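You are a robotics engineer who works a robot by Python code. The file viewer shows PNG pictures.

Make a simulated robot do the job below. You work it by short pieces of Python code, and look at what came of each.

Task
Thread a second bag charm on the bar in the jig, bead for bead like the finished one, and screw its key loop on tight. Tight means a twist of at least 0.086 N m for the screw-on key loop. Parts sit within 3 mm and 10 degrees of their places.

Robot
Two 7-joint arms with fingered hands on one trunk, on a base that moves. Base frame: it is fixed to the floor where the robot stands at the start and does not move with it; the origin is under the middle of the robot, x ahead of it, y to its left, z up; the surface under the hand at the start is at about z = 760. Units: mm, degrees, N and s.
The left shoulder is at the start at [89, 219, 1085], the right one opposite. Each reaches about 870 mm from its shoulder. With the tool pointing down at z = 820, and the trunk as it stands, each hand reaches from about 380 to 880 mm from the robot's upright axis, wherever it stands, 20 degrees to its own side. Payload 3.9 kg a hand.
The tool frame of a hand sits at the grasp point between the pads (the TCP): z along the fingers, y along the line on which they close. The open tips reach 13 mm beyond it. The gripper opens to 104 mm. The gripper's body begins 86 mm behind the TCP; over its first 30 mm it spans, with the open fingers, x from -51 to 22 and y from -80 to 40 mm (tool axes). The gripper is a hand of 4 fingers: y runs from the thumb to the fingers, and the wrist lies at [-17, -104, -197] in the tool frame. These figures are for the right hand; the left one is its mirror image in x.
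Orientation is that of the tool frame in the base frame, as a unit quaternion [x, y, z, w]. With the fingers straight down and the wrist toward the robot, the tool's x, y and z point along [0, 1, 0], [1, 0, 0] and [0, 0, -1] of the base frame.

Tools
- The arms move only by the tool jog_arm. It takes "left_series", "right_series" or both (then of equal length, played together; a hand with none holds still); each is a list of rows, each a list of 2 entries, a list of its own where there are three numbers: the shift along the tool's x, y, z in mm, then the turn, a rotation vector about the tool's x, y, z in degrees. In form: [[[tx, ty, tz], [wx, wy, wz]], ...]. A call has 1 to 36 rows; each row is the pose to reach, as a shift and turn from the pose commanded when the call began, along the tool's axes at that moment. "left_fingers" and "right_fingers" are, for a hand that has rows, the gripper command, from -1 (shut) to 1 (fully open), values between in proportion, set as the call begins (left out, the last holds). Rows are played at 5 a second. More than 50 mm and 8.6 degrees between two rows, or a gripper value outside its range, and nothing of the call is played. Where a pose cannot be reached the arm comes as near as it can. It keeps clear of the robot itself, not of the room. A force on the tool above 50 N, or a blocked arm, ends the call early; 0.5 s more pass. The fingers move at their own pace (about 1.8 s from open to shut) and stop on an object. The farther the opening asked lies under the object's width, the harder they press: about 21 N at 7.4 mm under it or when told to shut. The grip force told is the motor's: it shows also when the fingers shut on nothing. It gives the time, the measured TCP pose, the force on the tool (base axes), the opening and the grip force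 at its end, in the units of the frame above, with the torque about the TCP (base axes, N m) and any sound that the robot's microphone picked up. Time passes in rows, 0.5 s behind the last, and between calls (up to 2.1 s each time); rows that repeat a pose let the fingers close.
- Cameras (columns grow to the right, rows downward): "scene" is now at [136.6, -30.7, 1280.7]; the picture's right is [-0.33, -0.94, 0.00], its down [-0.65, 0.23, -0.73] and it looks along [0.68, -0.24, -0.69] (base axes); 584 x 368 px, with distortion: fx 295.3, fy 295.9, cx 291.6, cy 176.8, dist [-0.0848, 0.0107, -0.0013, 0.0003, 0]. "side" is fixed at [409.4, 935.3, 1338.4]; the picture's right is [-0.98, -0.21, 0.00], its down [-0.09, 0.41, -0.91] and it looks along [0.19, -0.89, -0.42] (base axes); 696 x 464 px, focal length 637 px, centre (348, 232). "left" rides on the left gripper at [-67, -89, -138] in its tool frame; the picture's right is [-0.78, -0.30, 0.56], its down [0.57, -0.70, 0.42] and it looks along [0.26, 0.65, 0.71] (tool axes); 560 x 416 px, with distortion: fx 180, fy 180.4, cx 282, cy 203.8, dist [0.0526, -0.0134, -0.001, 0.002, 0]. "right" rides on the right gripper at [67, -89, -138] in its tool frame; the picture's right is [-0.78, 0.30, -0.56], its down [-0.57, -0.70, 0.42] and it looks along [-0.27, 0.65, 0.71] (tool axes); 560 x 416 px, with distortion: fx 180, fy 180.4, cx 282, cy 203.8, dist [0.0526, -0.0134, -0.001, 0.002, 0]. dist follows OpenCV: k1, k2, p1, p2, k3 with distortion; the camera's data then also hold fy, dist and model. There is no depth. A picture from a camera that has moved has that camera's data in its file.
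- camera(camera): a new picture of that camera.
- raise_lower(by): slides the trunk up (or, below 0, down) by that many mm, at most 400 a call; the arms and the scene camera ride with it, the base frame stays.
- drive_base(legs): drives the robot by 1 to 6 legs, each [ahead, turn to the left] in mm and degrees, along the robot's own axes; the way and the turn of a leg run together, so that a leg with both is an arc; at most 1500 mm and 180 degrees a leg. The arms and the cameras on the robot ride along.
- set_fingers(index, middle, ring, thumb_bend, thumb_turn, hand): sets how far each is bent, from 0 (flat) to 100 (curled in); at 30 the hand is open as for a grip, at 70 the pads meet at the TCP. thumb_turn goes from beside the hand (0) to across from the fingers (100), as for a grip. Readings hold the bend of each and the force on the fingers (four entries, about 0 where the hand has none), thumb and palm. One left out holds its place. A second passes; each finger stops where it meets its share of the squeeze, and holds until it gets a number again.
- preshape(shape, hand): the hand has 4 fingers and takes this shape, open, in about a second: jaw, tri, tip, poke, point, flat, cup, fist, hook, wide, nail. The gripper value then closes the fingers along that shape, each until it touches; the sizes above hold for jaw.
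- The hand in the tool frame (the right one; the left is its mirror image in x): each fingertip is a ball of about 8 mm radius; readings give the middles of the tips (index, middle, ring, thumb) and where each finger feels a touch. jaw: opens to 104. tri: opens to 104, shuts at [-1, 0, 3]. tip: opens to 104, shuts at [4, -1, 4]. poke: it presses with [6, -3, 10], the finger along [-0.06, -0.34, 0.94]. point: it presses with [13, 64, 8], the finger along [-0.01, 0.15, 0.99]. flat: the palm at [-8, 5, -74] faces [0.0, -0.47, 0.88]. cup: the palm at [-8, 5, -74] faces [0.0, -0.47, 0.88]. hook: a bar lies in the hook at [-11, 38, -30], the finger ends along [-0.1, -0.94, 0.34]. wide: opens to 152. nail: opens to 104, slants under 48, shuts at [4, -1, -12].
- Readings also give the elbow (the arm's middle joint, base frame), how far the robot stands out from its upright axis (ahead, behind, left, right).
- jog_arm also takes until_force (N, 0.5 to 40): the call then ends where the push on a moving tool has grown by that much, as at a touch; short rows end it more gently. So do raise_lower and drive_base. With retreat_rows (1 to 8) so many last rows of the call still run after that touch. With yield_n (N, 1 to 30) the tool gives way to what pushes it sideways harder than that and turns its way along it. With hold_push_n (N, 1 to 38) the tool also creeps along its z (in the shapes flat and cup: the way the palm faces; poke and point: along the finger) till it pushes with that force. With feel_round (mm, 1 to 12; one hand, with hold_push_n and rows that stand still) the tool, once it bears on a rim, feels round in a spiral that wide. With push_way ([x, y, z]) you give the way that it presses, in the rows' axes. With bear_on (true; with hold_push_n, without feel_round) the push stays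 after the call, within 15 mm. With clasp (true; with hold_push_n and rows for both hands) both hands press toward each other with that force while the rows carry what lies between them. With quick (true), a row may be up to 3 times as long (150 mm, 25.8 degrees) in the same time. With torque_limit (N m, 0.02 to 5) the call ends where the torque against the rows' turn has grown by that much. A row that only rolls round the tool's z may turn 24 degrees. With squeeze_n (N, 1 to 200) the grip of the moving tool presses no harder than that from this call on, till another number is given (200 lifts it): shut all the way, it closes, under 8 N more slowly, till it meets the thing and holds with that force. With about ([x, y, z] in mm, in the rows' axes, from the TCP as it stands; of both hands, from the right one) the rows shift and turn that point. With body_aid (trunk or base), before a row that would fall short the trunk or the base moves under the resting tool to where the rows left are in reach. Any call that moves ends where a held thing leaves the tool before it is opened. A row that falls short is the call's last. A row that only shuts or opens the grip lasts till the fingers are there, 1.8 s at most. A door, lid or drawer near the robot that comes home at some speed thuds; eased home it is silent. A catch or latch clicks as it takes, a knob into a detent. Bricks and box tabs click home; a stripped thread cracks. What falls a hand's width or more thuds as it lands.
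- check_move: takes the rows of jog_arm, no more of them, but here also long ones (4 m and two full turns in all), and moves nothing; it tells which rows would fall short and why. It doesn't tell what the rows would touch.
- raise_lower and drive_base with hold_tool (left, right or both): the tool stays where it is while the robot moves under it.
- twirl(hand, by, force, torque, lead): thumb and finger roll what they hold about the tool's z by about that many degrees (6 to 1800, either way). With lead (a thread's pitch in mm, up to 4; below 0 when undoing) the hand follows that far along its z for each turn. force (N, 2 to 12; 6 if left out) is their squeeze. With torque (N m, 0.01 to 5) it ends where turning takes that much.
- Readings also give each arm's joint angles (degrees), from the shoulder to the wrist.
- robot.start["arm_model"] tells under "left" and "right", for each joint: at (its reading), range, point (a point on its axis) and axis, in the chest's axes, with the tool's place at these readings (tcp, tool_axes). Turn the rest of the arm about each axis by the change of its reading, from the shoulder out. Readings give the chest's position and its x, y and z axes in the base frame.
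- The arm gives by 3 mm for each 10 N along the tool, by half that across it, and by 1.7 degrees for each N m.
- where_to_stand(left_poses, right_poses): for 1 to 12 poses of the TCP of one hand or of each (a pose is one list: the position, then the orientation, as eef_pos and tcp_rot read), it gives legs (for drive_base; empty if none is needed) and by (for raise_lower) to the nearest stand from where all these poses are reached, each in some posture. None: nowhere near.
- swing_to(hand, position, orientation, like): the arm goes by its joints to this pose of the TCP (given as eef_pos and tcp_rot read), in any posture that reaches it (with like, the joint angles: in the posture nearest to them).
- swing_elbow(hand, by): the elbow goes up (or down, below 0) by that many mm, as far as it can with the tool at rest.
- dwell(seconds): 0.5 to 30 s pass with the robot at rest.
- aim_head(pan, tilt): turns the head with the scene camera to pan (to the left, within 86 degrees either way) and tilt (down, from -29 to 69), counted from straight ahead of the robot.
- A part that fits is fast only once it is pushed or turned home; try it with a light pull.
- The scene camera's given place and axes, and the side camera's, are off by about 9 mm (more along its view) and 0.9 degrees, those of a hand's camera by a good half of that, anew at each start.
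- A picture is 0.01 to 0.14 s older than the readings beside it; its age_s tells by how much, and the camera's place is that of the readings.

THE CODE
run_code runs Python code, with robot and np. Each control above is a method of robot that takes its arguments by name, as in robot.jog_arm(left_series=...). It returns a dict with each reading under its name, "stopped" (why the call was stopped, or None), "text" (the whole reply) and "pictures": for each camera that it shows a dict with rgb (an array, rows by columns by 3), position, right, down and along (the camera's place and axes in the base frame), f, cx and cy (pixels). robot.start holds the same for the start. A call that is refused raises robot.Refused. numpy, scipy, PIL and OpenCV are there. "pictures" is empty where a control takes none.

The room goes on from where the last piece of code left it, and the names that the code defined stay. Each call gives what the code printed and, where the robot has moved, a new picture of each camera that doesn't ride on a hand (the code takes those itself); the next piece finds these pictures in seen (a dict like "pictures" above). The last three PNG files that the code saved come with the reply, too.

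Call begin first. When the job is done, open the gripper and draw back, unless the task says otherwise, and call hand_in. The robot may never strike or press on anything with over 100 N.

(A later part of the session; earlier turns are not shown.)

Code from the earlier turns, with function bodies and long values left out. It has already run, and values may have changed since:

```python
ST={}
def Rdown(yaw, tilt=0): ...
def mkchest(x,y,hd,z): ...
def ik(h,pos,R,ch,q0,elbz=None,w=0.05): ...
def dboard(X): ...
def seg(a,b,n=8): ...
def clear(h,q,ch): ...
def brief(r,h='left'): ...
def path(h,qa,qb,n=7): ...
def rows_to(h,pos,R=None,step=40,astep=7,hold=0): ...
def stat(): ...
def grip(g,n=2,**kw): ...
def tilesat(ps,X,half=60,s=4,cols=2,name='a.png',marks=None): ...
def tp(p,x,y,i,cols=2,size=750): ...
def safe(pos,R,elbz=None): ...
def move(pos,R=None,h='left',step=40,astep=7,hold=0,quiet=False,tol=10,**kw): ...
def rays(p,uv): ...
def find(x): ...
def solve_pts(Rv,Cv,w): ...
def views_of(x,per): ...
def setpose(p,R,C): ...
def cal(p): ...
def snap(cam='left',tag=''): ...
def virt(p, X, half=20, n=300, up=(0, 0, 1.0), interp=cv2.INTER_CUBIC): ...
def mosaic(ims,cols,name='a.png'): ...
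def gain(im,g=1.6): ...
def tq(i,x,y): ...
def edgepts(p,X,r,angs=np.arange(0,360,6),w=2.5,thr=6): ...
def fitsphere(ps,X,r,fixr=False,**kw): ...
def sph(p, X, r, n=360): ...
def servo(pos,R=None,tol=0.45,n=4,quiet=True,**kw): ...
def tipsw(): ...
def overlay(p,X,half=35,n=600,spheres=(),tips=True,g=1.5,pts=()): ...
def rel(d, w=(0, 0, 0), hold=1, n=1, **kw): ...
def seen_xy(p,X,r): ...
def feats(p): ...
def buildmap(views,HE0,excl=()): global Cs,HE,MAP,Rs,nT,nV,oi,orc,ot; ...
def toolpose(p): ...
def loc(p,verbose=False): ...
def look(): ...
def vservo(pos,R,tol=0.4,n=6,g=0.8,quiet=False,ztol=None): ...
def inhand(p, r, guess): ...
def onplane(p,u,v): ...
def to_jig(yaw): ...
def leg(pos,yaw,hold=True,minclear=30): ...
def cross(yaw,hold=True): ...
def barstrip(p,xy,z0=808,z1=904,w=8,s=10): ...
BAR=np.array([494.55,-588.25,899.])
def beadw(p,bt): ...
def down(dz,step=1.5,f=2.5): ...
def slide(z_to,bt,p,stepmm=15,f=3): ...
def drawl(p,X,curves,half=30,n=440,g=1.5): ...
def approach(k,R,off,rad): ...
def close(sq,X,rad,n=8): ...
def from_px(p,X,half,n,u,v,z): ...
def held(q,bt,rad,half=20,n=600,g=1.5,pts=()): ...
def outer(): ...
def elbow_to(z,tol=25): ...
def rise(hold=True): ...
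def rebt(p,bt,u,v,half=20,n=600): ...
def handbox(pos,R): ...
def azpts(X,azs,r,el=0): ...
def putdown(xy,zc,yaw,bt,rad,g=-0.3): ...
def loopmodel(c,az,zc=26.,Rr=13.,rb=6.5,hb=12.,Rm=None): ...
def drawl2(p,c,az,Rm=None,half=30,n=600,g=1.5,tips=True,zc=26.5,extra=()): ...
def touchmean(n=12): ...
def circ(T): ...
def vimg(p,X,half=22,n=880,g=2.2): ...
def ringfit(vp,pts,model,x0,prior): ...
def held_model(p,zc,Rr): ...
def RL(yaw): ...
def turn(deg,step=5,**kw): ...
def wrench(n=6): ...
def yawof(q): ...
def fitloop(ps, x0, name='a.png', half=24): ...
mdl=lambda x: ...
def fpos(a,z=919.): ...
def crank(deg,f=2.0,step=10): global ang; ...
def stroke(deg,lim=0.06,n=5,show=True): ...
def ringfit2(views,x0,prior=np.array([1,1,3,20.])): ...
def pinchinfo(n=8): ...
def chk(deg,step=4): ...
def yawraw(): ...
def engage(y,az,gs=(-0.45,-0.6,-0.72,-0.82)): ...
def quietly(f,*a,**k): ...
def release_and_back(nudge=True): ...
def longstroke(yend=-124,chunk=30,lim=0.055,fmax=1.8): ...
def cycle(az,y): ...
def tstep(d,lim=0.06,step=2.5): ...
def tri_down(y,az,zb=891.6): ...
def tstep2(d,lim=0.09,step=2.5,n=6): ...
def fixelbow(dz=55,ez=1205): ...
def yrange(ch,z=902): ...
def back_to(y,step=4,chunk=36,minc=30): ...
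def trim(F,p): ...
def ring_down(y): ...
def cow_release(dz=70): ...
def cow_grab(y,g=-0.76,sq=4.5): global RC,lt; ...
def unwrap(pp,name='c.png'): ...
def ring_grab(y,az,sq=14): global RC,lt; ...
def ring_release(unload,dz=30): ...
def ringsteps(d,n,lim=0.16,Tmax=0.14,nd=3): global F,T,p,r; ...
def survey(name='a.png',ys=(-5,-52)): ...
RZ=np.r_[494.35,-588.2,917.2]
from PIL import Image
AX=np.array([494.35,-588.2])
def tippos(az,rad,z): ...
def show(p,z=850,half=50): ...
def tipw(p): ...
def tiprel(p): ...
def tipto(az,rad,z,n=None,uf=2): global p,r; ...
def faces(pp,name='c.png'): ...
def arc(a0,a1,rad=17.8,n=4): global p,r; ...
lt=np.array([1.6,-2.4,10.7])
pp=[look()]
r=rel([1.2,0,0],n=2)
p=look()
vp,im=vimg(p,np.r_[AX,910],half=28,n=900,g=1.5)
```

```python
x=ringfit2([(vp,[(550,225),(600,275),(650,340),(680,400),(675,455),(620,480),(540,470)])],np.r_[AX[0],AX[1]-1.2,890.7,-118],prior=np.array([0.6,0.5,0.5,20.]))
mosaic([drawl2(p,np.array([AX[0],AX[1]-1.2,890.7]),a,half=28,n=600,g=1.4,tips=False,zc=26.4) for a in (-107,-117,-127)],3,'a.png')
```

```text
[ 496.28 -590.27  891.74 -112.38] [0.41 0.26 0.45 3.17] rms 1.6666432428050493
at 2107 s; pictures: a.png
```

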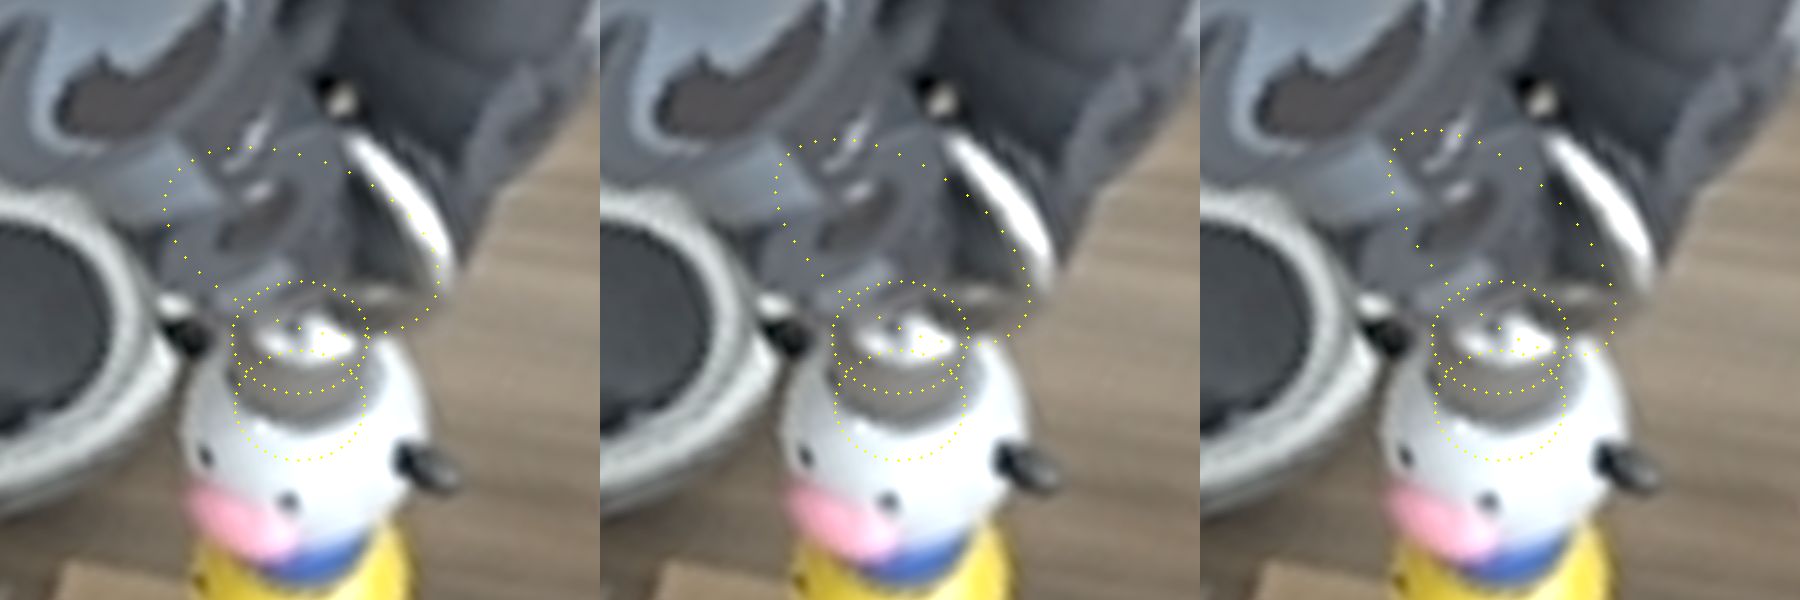

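```python
pp=[p]
for k in range(3):
    r,p,T,F=tstep2(-6,lim=0.12,step=3,n=9); pp.append(p); print('   ',r['left_fingertips'],r['left_touch'],ST['left_wrist_torque'])
    if r['stopped'] or T>0.19 or np.linalg.norm(F)>3: break
mosaic([vimg(q,np.r_[AX,905],half=35,n=450,g=1.3)[1] for q in pp],4,'a.png'); unwrap(pp); stat()
```

```text
y -46.8 Tz 0.148 [0.18, 0.14, 0.16, 0.16, 0.17, 0.14, 0.15, 0.12, 0.12, 0.14] F [ 0.89 -0.35 -0.02] ff [15.6, 4.3, 0.0, 0.1, 18.7, 0.0] err [ 0.9 -1.8  0.6] 82 []
    [[-7.2, 3.1, 3.7], [10.8, 1.0, 1.6], [29.6, -4.1, -65.9], [0.0, -7.8, 2.1]] [[-9.2, 1.0, 0.7], [10.1, -4.3, 0.9], None, [1.6, -6.4, -4.9]] [-0.04, -0.08, 0.14]
y -52.5 Tz 0.239 [0.27, 0.23, 0.23, 0.23, 0.25, 0.24, 0.26, 0.22, 0.23, 0.23] F [ 0.9  -0.25  0.19] ff [19.5, 2.9, 0.0, 0.1, 20.9, 0.1] err [ 0.8 -1.6  0. ] 76 []
    [[-7.2, 3.1, 3.7], [11.3, -0.7, -0.4], [29.6, -4.1, -65.9], [-0.6, -8.4, 1.9]] [[-9.7, 1.4, 0.0], [9.8, -4.8, 0.7], None, [1.6, -5.9, -5.1]] [-0.06, -0.09, 0.23]
q [93.0, 48.2, -110.8, 103.3, 46.4, -43.3, 91.2] elb [489.5, -185.0, 1281.6] chest z 1221.9 {'upper': 215, 'fore': 97, 'wrist': 87, 'cam': 168, 'hand': 63}
at 2118 s; pictures: scene, side, a.png, c.png
```

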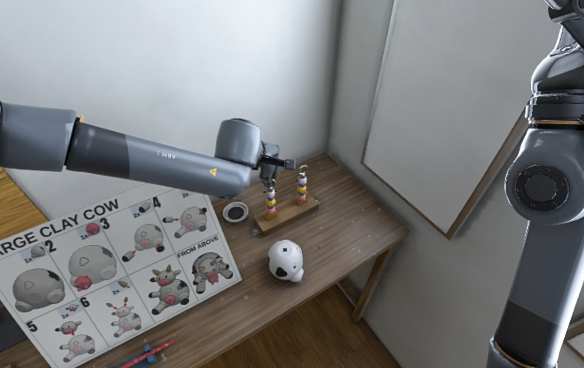

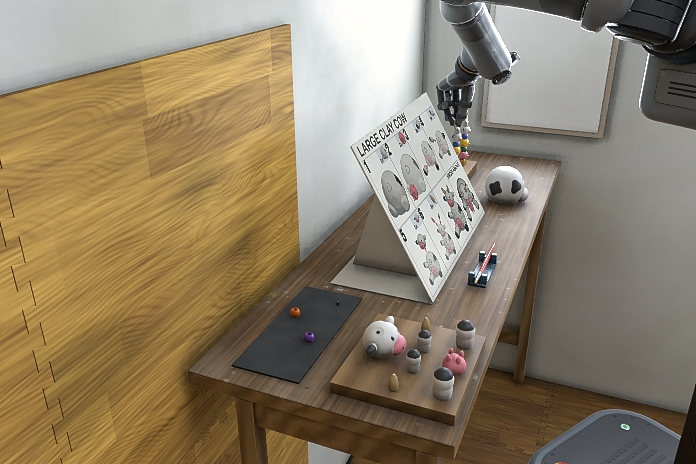

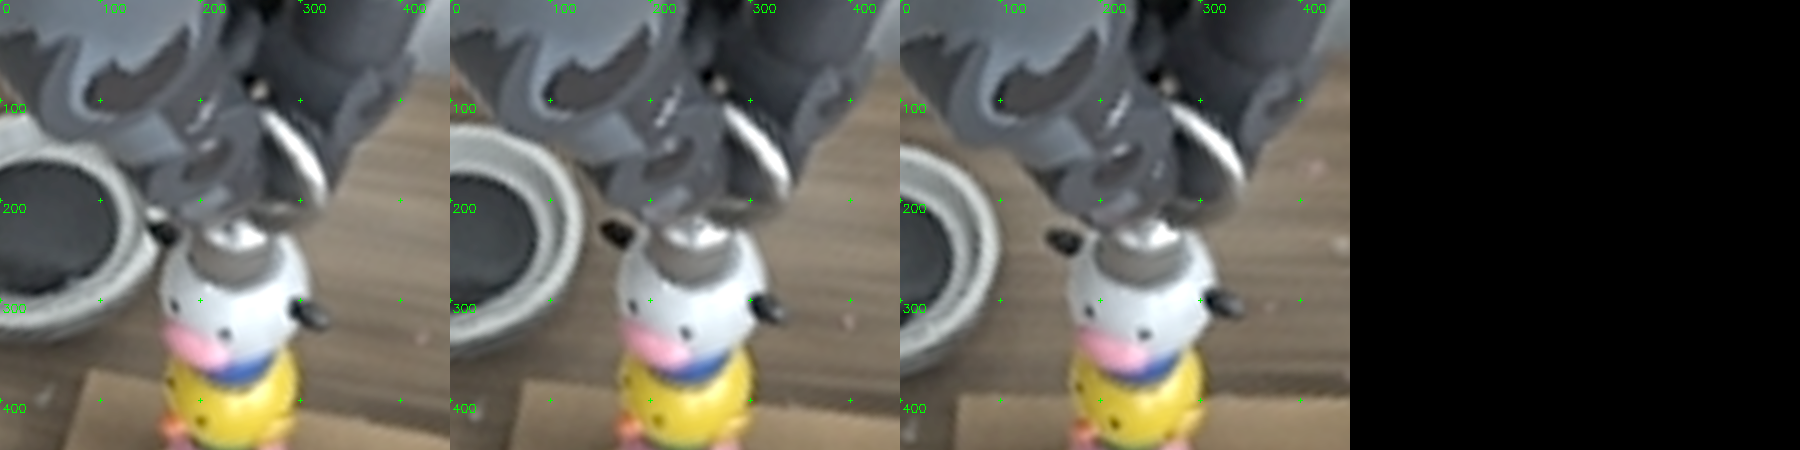

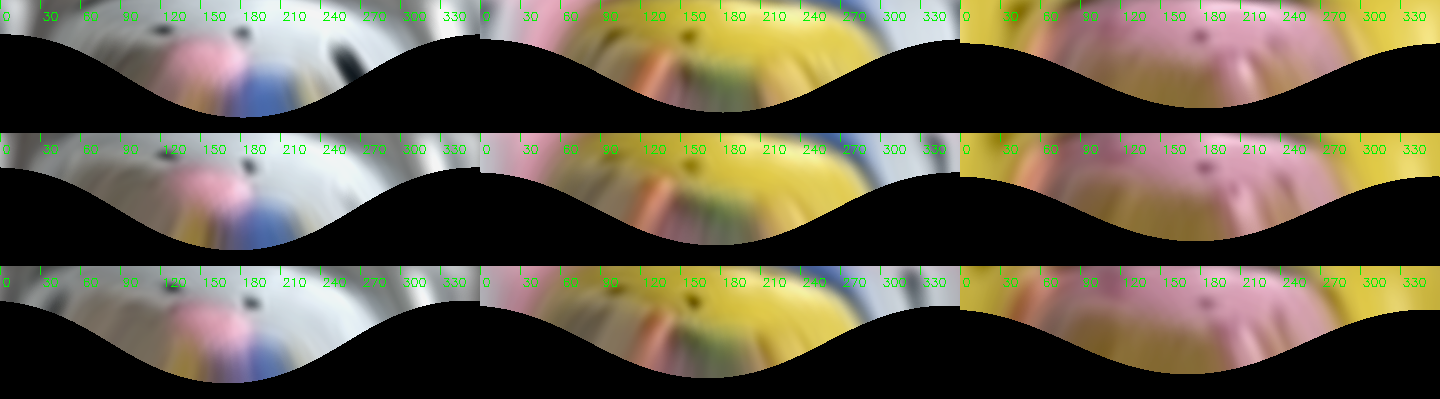

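```python
print(r['text'][-600:])
for k in range(4):
    r,p,T,F=tstep2(5,lim=None,step=2.5,n=3)
    if T<0.08: break
mosaic([vimg(p,np.r_[AX,870],half=70,n=700,g=1.3)[1]],1,'a.png')
```

```text
ght_finger forces: [0.0, 0.0, 0.1, 0.0, 0.0, 0.0]
right_fingertips: [[11.4, 59.9, 3.1], [-11.1, 61.1, 3.7], [-35.2, 59.7, -0.1], [-0.2, -59.5, 0.4]]
right_joint angles: [6.8, 12.8, 21.6, 138.6, -129.0, 3.7, -108.1]
right_elbow: [-91.6, -515.2, 948.2]
left joints allow a turn about the tool's z of: [30.0, -120.0]
trunk travel left (down, up): [-675.0, 265.0]
robot x, y, heading: [0.9, -203.5, -41.6]
stands out: [676.0, 235.0, 411.0, 375.0]
chest position: [1.9, -204.4, 1221.9]
chest axes: [[0.7506, -0.6608, -0.0004], [0.6608, 0.7506, 0.0002], [0.0002, -0.0004, 1.0]]
head pan, tilt: [-0.1, 45.0]
y -47.6 Tz 0.138 [0.12, 0.15, 0.14, 0.14] F [ 0.78 -0.11  0.01] ff [15.5, 4.5, 0.0, 0.0, 18.8, 0.0] err [ 0.9 -1.1  0.4] 74 []
y -42.8 Tz 0.080 [0.08, 0.08, 0.08, 0.08] F [ 0.73 -0.17  0.04] ff [12.7, 5.4, 0.0, 0.0, 17.1, 0.1] err [ 1.1 -1.3 -0.3] 93 []
y -38.2 Tz 0.015 [0.01, 0.01, 0.01, 0.03] F [ 0.61 -0.28  0.06] ff [11.1, 7.3, 0.0, 0.0, 17.5, 0.0] err [ 1.5 -0.2 -1.4] 85 []
at 2125 s; pictures: scene, side, a.png
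```

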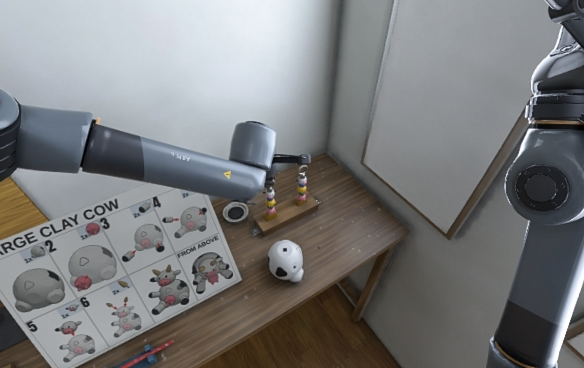

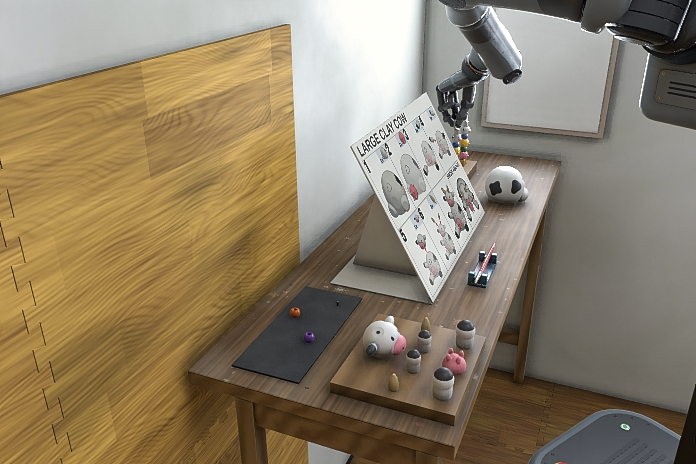

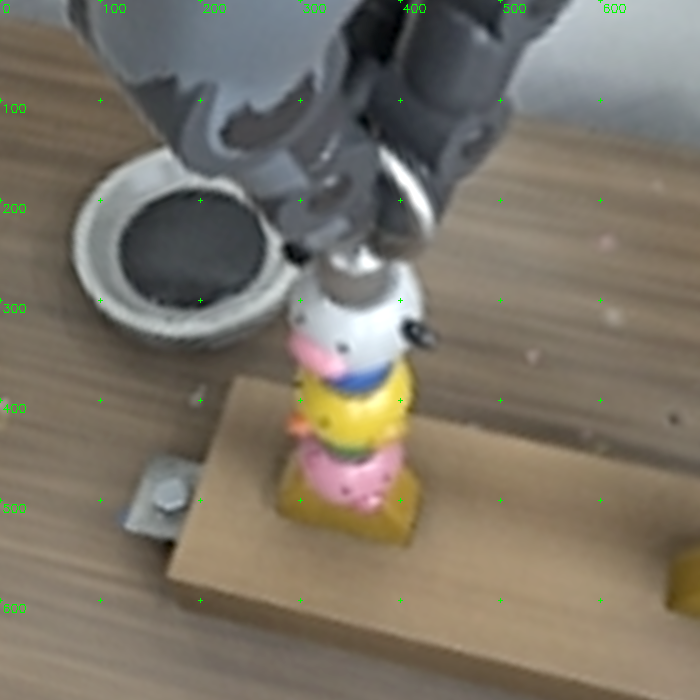

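```python
r=grip(-1,4,squeeze_n=8); print(r['left_finger forces'],r['left_wrist_torque'])
ring_release(0,dz=36)
(pA,pB),(v1,v2)=survey(ys=(-40,5)); stat(); print(pA['nin'],pB['nin'],beadw(pB,lt))
```

```text
[0.0, 3.0, 0.0, 0.1, 8.4, 0.1] [0.01, -0.03, -0.03]


q [96.7, 33.7, -102.8, 93.1, 69.2, -83.7, 129.8] elb [452.0, -257.3, 1286.9] chest z 1222.3 {'upper': 227, 'fore': 168, 'wrist': 126, 'cam': 234, 'hand': 81}
100 78 [ 494.92 -588.65  953.59]
at 2136 s; pictures: scene, side, a.png, c.png
```

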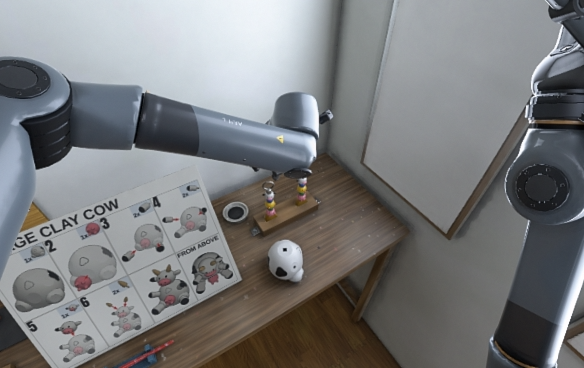

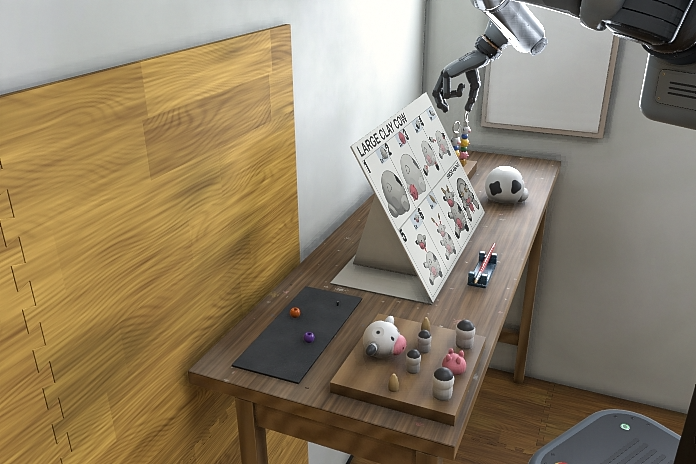

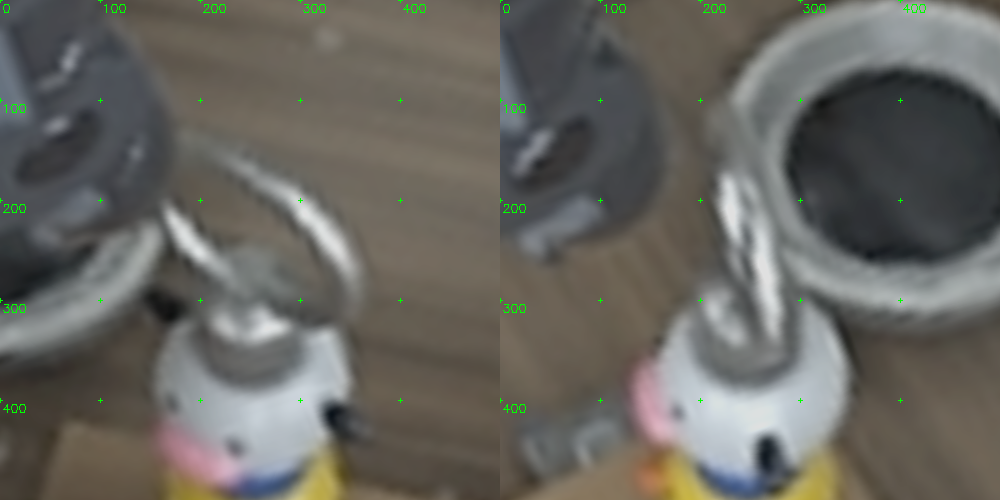

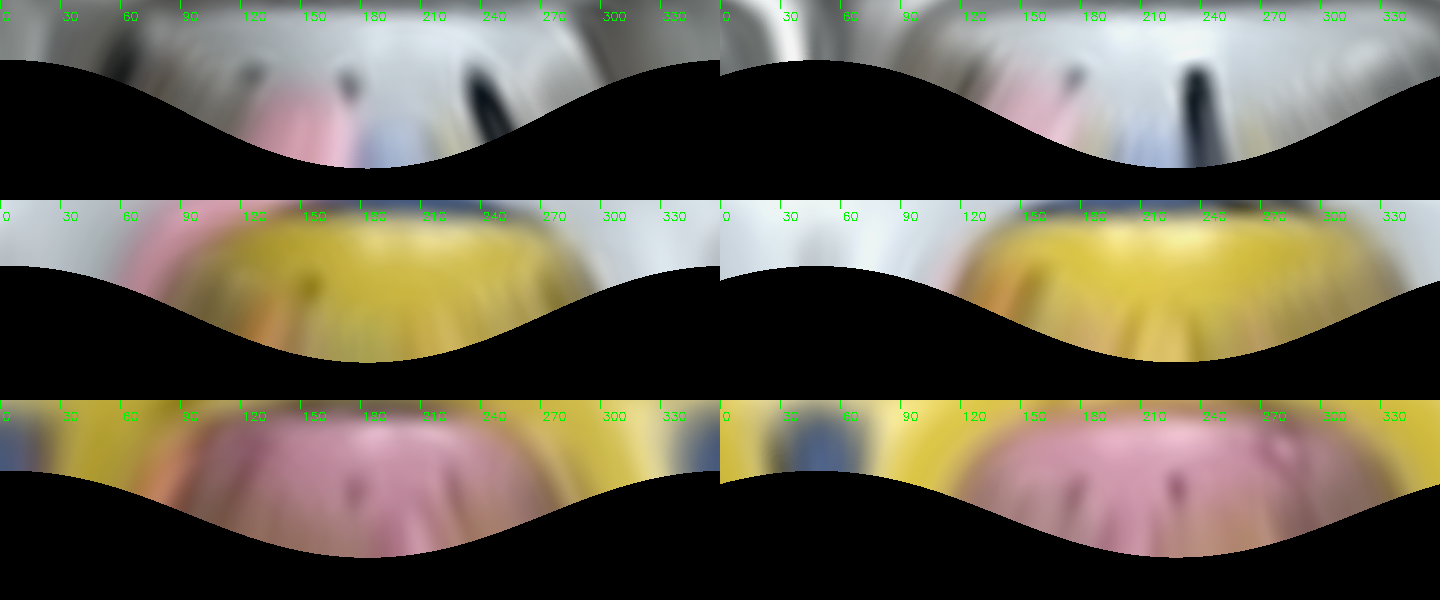

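```python
x=ringfit2([(v1,[(200,148),(260,178),(310,215),(345,270),(335,312),(210,258),(172,215)]),(v2,[(225,115),(228,200),(240,260),(258,200),(268,270),(272,330)])],np.r_[BAR[:2],891,-118])
fixelbow(50,1235); r=rel([0,0,-55],n=5,until_force=2); assert not r['stopped']
p,im0=ring_grab(-31,x[3],sq=19); wrench(5)
mosaic([im0,vimg(p,np.r_[AX,900],half=45,n=400,g=1.3)[1]],2,'a.png')
```

```text
[ 494.15 -588.33  890.11 -120.21] [0.46 0.37 0.81 1.46] rms 0.34774295764826124
[  84.   35.  -81.   93.   58. -100.  121.] 84
q [81.6, 33.9, -78.2, 92.3, 55.0, -101.7, 119.1] elb [470.8, -239.5, 1220.9] chest z 1224.2 {'upper': 168, 'fore': 166, 'wrist': 151, 'cam': 257, 'hand': 85}
189.43029615274088

vservo 3 nin 92 err [-0.07 -0.41 -0.32] [-0.04 -0.24 -0.18] F [0.0, -0.7, 0.4] ff [0.0, 0.0, 0.1, 0.0, 0.0, 0.0]
q [74.4, 43.2, -87.0, 100.8, 41.5, -72.4, 96.5] elb [486.7, -183.9, 1196.6] chest z 1222.6 {'upper': 141, 'fore': 111, 'wrist': 104, 'cam': 199, 'hand': 80}
[[-7.2, 5.1, 2.9], [10.2, 4.0, 4.4], [30.3, -5.5, -64.0], [0.2, -9.8, 2.8]] [7.0, 10.6, 0.0, 0.0, 17.0, 0.0] [[-7.9, -0.4, 2.5], [11.1, -1.0, 4.0], None, [-0.2, -5.1, 1.2]] [0.36, -0.18, 0.07]
F [ 0.48 -0.06 -0.01] T -0.046 -0.080 -0.052 +- 0.010 ff [7.0, 11.8, 0.0, 0.0, 18.4, 0.0]
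at 2158 s; pictures: scene, side, a.png
```

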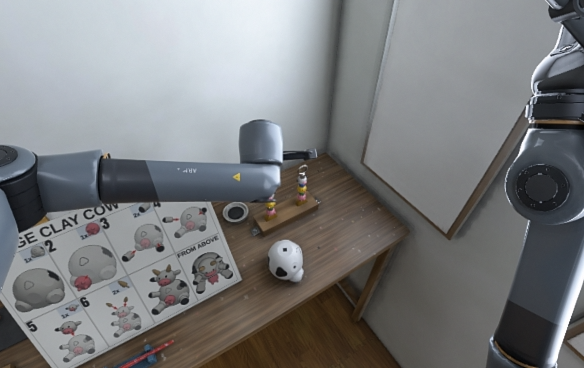

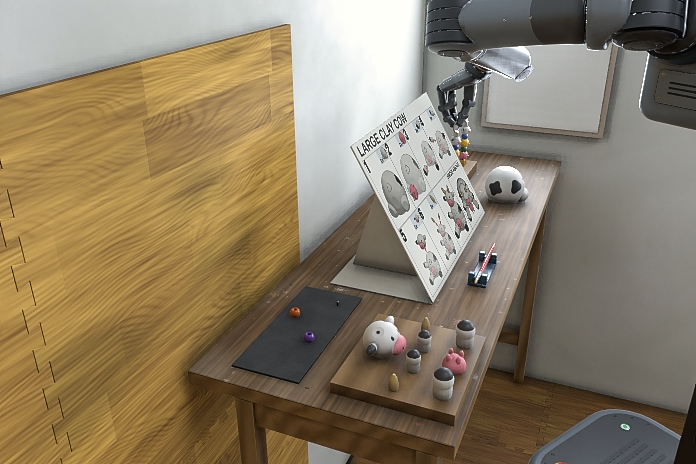

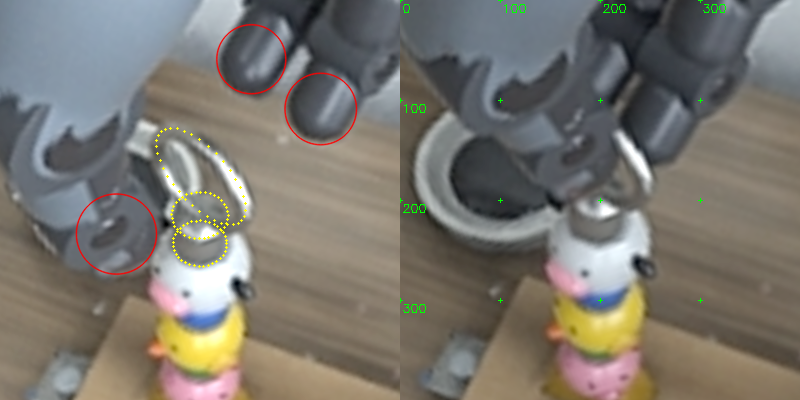

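```python
pp=[p]
for k in range(7):
    r,p,T,F=tstep2(4,lim=None,step=1,n=4); pp.append(p)
    if r['stopped'] or abs(T)>0.24 or np.linalg.norm(F)>3: break
print(r['left_fingertips'])
mosaic([vimg(q,np.r_[AX,900],half=45,n=400,g=1.3)[1] for q in pp[1::2]],4,'a.png'); unwrap(pp[1::2])
```

```text
y -26.9 Tz -0.094 [-0.11, -0.08, -0.1, -0.1, -0.08] F [ 0.74 -0.26 -0.16] ff [5.9, 12.5, 0.1, 0.0, 17.7, 0.0] err [ 0.3  0.7 -0.3] 88 []
y -23.1 Tz -0.122 [-0.14, -0.12, -0.1, -0.1, -0.15] F [ 0.8  -0.09  0.05] ff [4.9, 12.9, 0.0, 0.0, 17.4, 0.0] err [-0.4  0.1  0.5] 107 []
y -19.0 Tz -0.096 [-0.12, -0.1, -0.09, -0.1, -0.07] F [ 0.96 -0.37 -0.16] ff [5.6, 13.5, 0.0, 0.0, 18.8, 0.0] err [-0.2  1.1  0.7] 104 []
y -15.0 Tz -0.116 [-0.15, -0.1, -0.09, -0.14, -0.1] F [ 1.2  -0.14 -0.09] ff [5.4, 14.3, 0.0, 0.0, 19.0, 0.1] err [-0.4 -0.5  0.8] 89 []
y -11.0 Tz -0.128 [-0.14, -0.12, -0.13, -0.14, -0.11] F [ 0.83 -0.17 -1.25] ff [4.4, 13.8, 0.1, 0.0, 17.6, 0.1] err [-0.1  0.   1.1] 97 []
y -6.9 Tz -0.124 [-0.14, -0.13, -0.16, -0.09, -0.1] F [ 1.01  0.05 -0.01] ff [5.0, 14.1, 0.0, 0.0, 18.5, 0.0] err [-0.6  0.2  0.3] 92 []
y -3.0 Tz -0.118 [-0.15, -0.13, -0.12, -0.12, -0.07] F [ 0.9  -0.08 -0.02] ff [5.0, 13.7, 0.0, 0.0, 18.4, 0.1] err [-0.4  0.6  0.4] 87 []
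[[-7.5, 4.9, 2.5], [10.7, 4.4, 3.7], [30.3, -5.5, -64.0], [0.3, -8.3, 2.0]]
at 2181 s; pictures: scene, side, a.png, c.png
```

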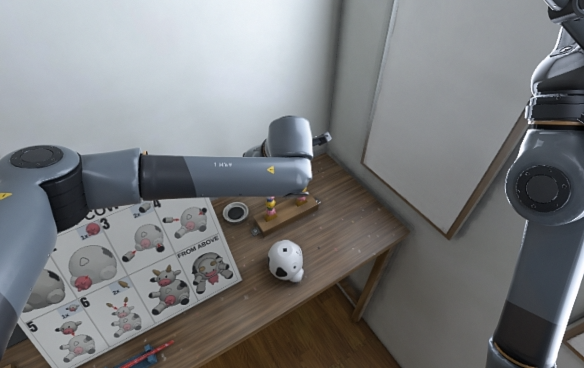

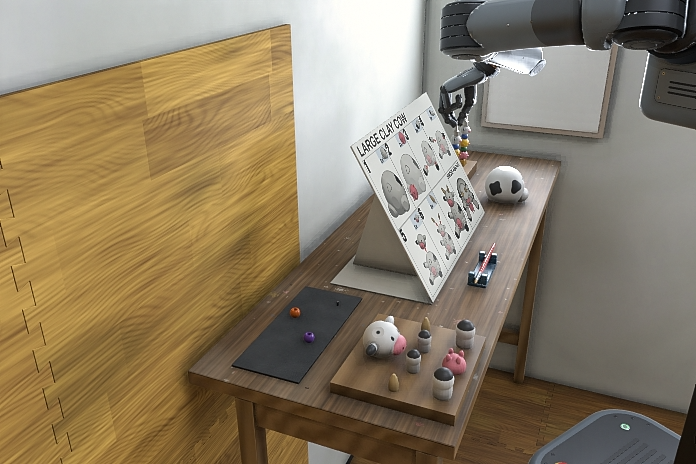

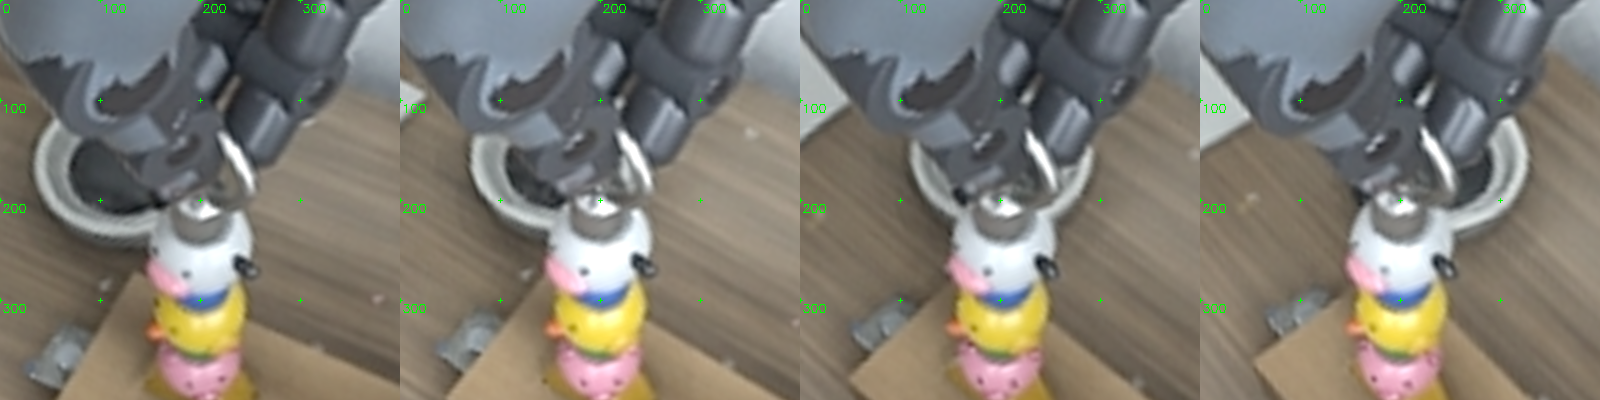

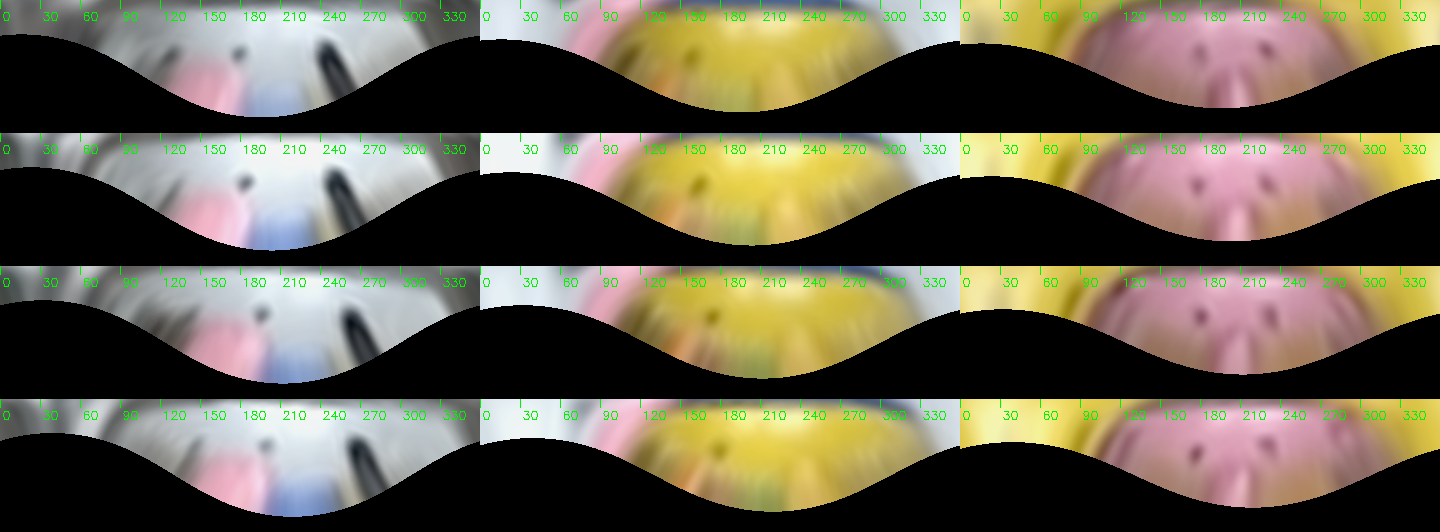

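```python
pp=[]
for k in range(12):
    r,p,T,F=tstep2(5,lim=None,step=0.7,n=4); pp.append(p)
    if r['stopped'] or abs(T)>0.2 or np.linalg.norm(F)>3 or 'out of reach' in r['text']: break
    trim(F,p)
print(r['left_fingertips']); stat()
mosaic([vimg(q,np.r_[AX,900],half=45,n=400,g=1.3)[1] for q in pp[2::3]],4,'a.png'); unwrap(pp[2::3])
```

```text
y 2.0 Tz -0.118 [-0.11, -0.12, -0.13, -0.14, -0.09] F [0.82 0.32 0.62] ff [4.5, 13.8, 0.1, 0.0, 17.0, 0.0] err [-0.2 -0.5 -0.1] 66 []
y 7.1 Tz -0.116 [-0.12, -0.08, -0.11, -0.14, -0.13] F [0.62 0.25 0.01] ff [4.5, 13.5, 0.0, 0.0, 17.0, 0.1] err [-0.1 -0.3 -0. ] 57 []
y 12.1 Tz -0.098 [-0.13, -0.12, -0.11, -0.1, -0.03] F [1.04 0.16 0.14] ff [5.1, 14.3, 0.1, 0.0, 18.7, 0.0] err [ 0.1  0.4 -0.1] 49 []
y 17.2 Tz -0.112 [-0.11, -0.13, -0.12, -0.1, -0.1] F [ 0.67  0.56 -0.01] ff [5.3, 13.3, 0.0, 0.0, 18.3, 0.1] err [ 0.1  1.7 -0.3] 41 []
y 21.9 Tz -0.098 [-0.1, -0.12, -0.05, -0.12, -0.1] F [ 0.67  0.44 -0.64] ff [5.3, 13.5, 0.1, 0.1, 18.3, 0.1] err [-0.8 -0.5  1. ] 30 []
y 27.0 Tz -0.098 [-0.13, -0.09, -0.08, -0.12, -0.07] F [0.79 0.37 0.09] ff [5.3, 13.1, 0.1, 0.0, 17.3, 0.1] err [-0.3  0.3 -0.9] 31 []
y 32.0 Tz -0.092 [-0.08, -0.09, -0.12, -0.08, -0.09] F [0.77 0.76 0.02] ff [5.3, 13.7, 0.0, 0.0, 17.8, 0.0] err [-0.8 -0.6 -1.8] 23 []
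y 37.2 Tz -0.094 [-0.11, -0.09, -0.08, -0.12, -0.07] F [ 0.53  0.4  -0.08] ff [6.4, 12.4, 0.0, 0.0, 17.7, 0.0] err [-1.5 -0.9 -1.6] 27 []
y 41.9 Tz -0.070 [-0.08, -0.08, -0.09, -0.07, -0.03] F [0.63 0.73 0.09] ff [6.4, 12.2, 0.0, 0.0, 17.6, 0.1] err [-0.2 -0.3 -0.3] 21 []
y 46.9 Tz -0.070 [-0.08, -0.09, -0.04, -0.07, -0.07] F [0.37 0.53 0.32] ff [6.1, 11.6, 0.1, 0.1, 16.6, 0.1] err [-0.9  0.7 -1.3] 17 []
y 51.9 Tz -0.062 [-0.08, -0.09, -0.09, -0.03, -0.02] F [ 0.47  0.75 -0.  ] ff [6.2, 11.4, 0.0, 0.0, 16.6, 0.0] err [-0.1 -0.3 -0.4] 11 []
y 56.8 Tz -0.066 [-0.1, -0.05, -0.06, -0.03, -0.09] F [ 0.11  1.02 -0.11] ff [6.3, 11.5, 0.1, 0.0, 16.7, 0.0] err [ 0.3 -0.1 -0.5] 14 []
[[-6.2, 5.7, 3.5], [11.3, 2.9, 3.0], [30.3, -5.5, -64.0], [-0.2, -6.8, 1.8]]
q [84.4, 12.3, -87.0, 55.1, 78.1, -109.0, 156.3] elb [396.6, -325.0, 1193.0] chest z 1221.3 {'upper': 182, 'fore': 143, 'wrist': 132, 'cam': 225, 'hand': 70}
at 2232 s; pictures: scene, side, a.png, c.png
```

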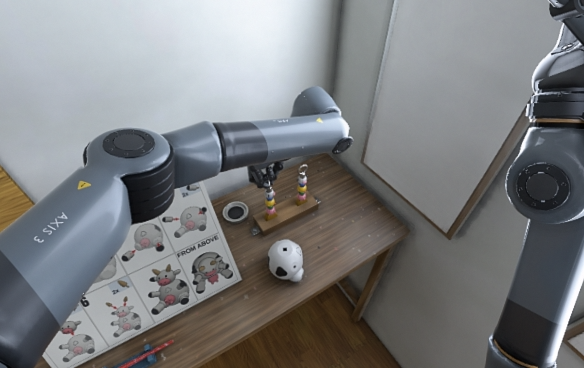

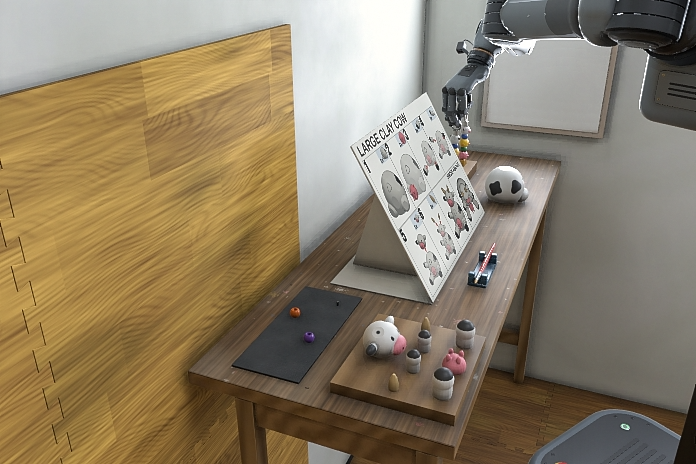

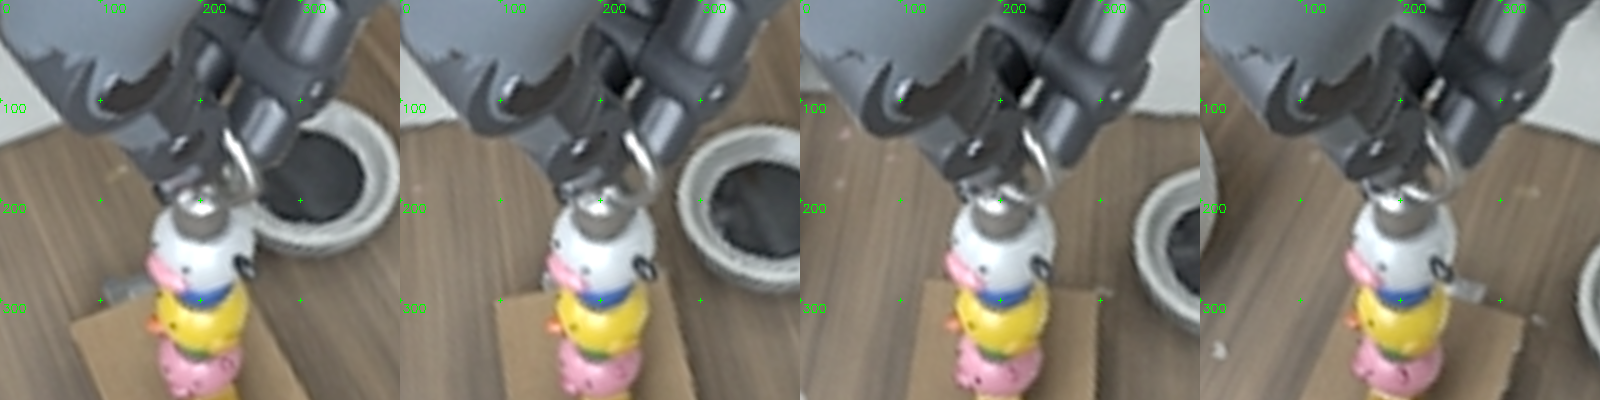

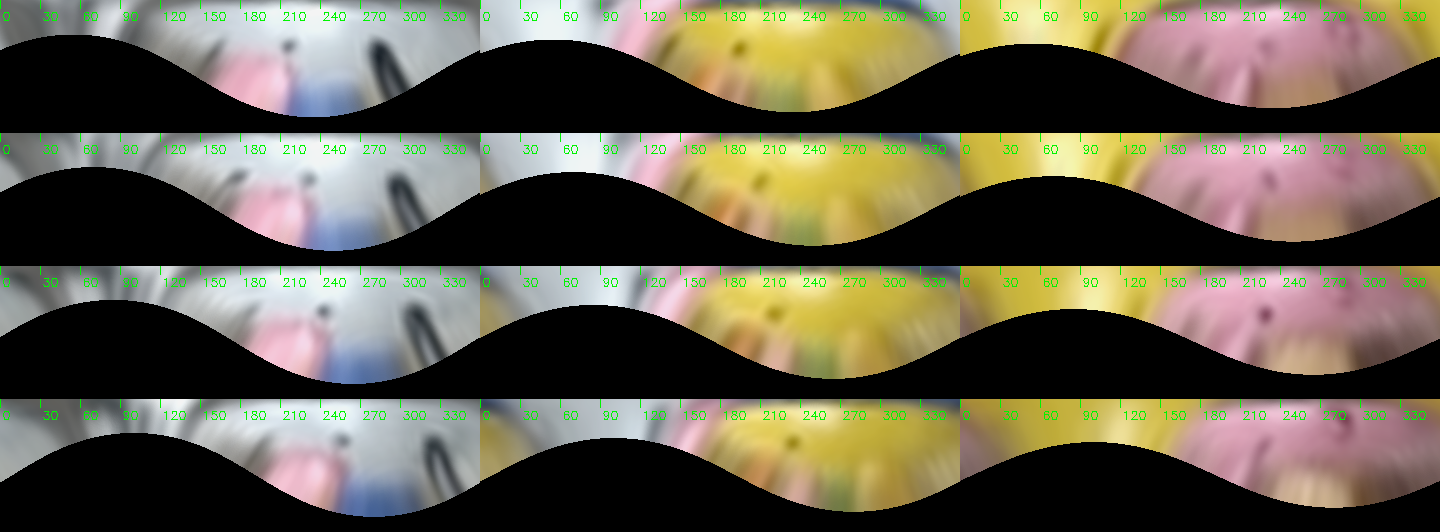

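```python
pp=[]
r,p,T,F=tstep2(-7,lim=None,step=3.5,n=1); 
for k in range(2):
    r,p,T,F=tstep2(-24,lim=0.2,step=6,n=3); pp.append(p); print(r['left_fingertips'])
    if r['stopped'] or abs(T)>0.18 or np.linalg.norm(F)>3: break
    trim(F,p)
stat()
mosaic([vimg(q,np.r_[AX,900],half=45,n=400,g=1.3)[1] for q in pp],2,'a.png'); unwrap(pp)
```

```text
y 50.2 Tz -0.045 [-0.02, -0.07] F [ 0.3   0.75 -0.08] ff [7.3, 10.6, 0.0, 0.0, 16.5, 0.0] err [-0.7  0.5 -1.5] 13 []
y 26.6 Tz 0.092 [0.09, 0.1, 0.08, 0.1] F [ 0.42  0.54 -0.09] ff [12.8, 7.0, 0.0, 0.0, 18.9, 0.1] err [-0.3  0.3 -0.8] 34 []
[[-7.1, 6.6, 4.3], [10.3, 0.7, 1.7], [30.3, -5.5, -64.0], [-2.6, -6.3, 1.8]]
y 2.5 Tz 0.103 [0.13, 0.08, 0.1, 0.1] F [ 1.05  0.5  -0.  ] ff [13.1, 5.1, 0.0, 0.0, 16.6, 0.0] err [ 0.7  0.3 -1. ] 62 []
[[-7.1, 6.6, 4.3], [11.0, 0.1, 1.7], [30.3, -5.5, -64.0], [0.5, -5.6, 0.8]]
q [86.4, 32.5, -97.1, 91.2, 58.5, -86.3, 127.1] elb [463.4, -251.5, 1234.2] chest z 1222.9 {'upper': 179, 'fore': 135, 'wrist': 119, 'cam': 226, 'hand': 89}
at 2239 s; pictures: scene, side, a.png, c.png
```

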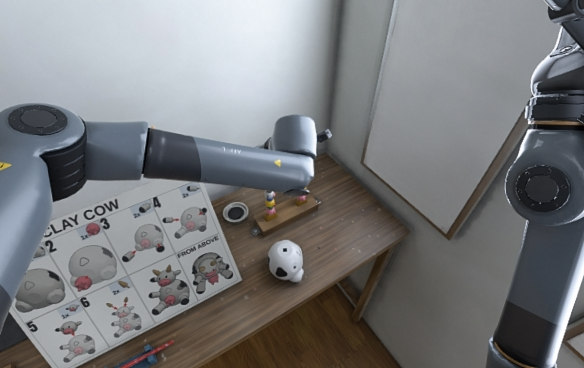

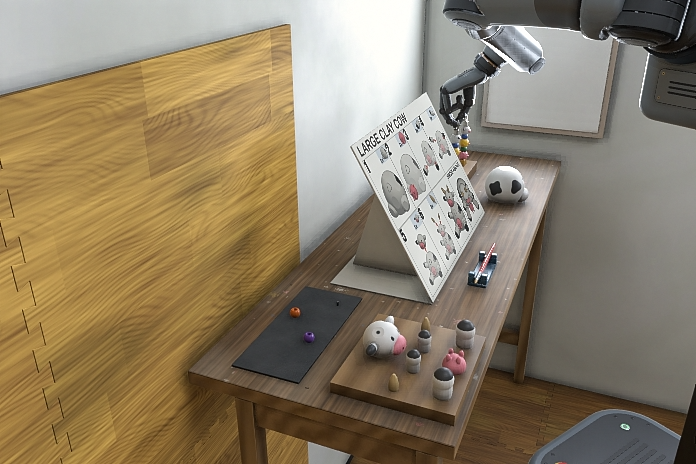

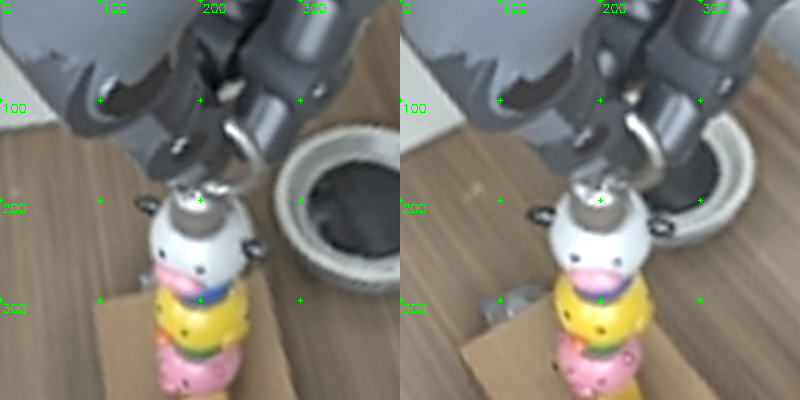

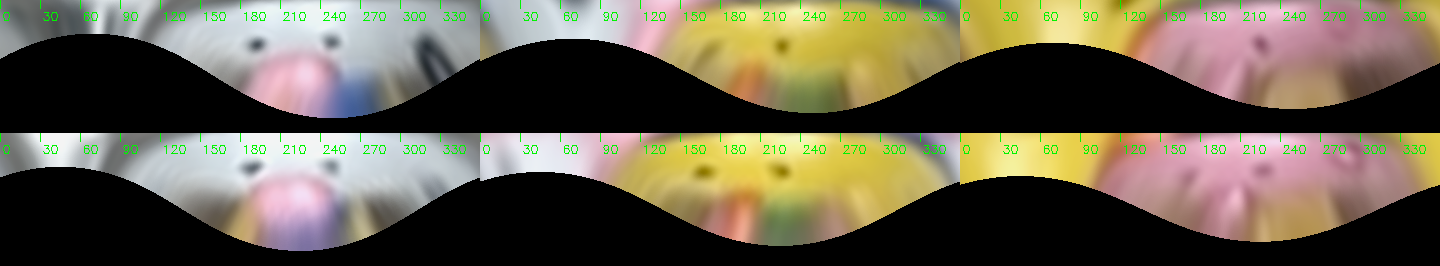

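```python
r=rel([1.0,0.3,0],n=2)
pp=[]
for k in range(3):
    r,p,T,F=tstep2(-11,lim=0.1,step=2,n=4); pp.append(p); print(r['left_fingertips'])
    if r['stopped'] or abs(T)>0.16 or np.linalg.norm(F)>3: break
stat()
mosaic([vimg(q,np.r_[AX,900],half=45,n=500,g=1.3)[1] for q in pp],3,'a.png'); unwrap(pp)
```

```text
y -8.5 Tz 0.118 [0.17, 0.13, 0.1, 0.1, 0.09] F [1.22 0.14 0.12] ff [13.0, 4.5, 0.0, 0.1, 15.9, 0.0] err [0.6 1.1 0.1] 109 []
[[-6.9, 5.8, 3.8], [11.4, 0.4, 3.6], [30.3, -5.5, -64.0], [-0.1, -5.2, 0.4]]
y -19.6 Tz 0.110 [0.1, 0.11, 0.13, 0.11, 0.1] F [ 1.18 -0.28  0.2 ] ff [13.1, 3.0, 0.0, 0.0, 14.9, 0.0] err [1.1 0.1 0.3] 104 []
[[-7.1, 5.7, 4.2], [11.5, -1.0, 2.4], [30.3, -5.5, -64.0], [0.0, -4.7, 1.0]]
y -30.6 Tz 0.160 [0.19, 0.15, 0.17, 0.12, 0.17] F [ 1.23 -0.43 -0.  ] ff [15.2, 2.5, 0.1, 0.1, 16.5, 0.1] err [ 1.9 -0.7  0.3] 98 []
[[-6.5, 4.4, 2.9], [11.4, -0.8, 3.6], [30.3, -5.5, -64.0], [-0.2, -5.3, 2.6]]
q [86.1, 43.6, -100.6, 101.4, 46.9, -65.2, 104.4] elb [484.5, -204.3, 1246.3] chest z 1222.4 {'upper': 184, 'fore': 117, 'wrist': 104, 'cam': 198, 'hand': 80}
at 2252 s; pictures: scene, side, a.png, c.png
```

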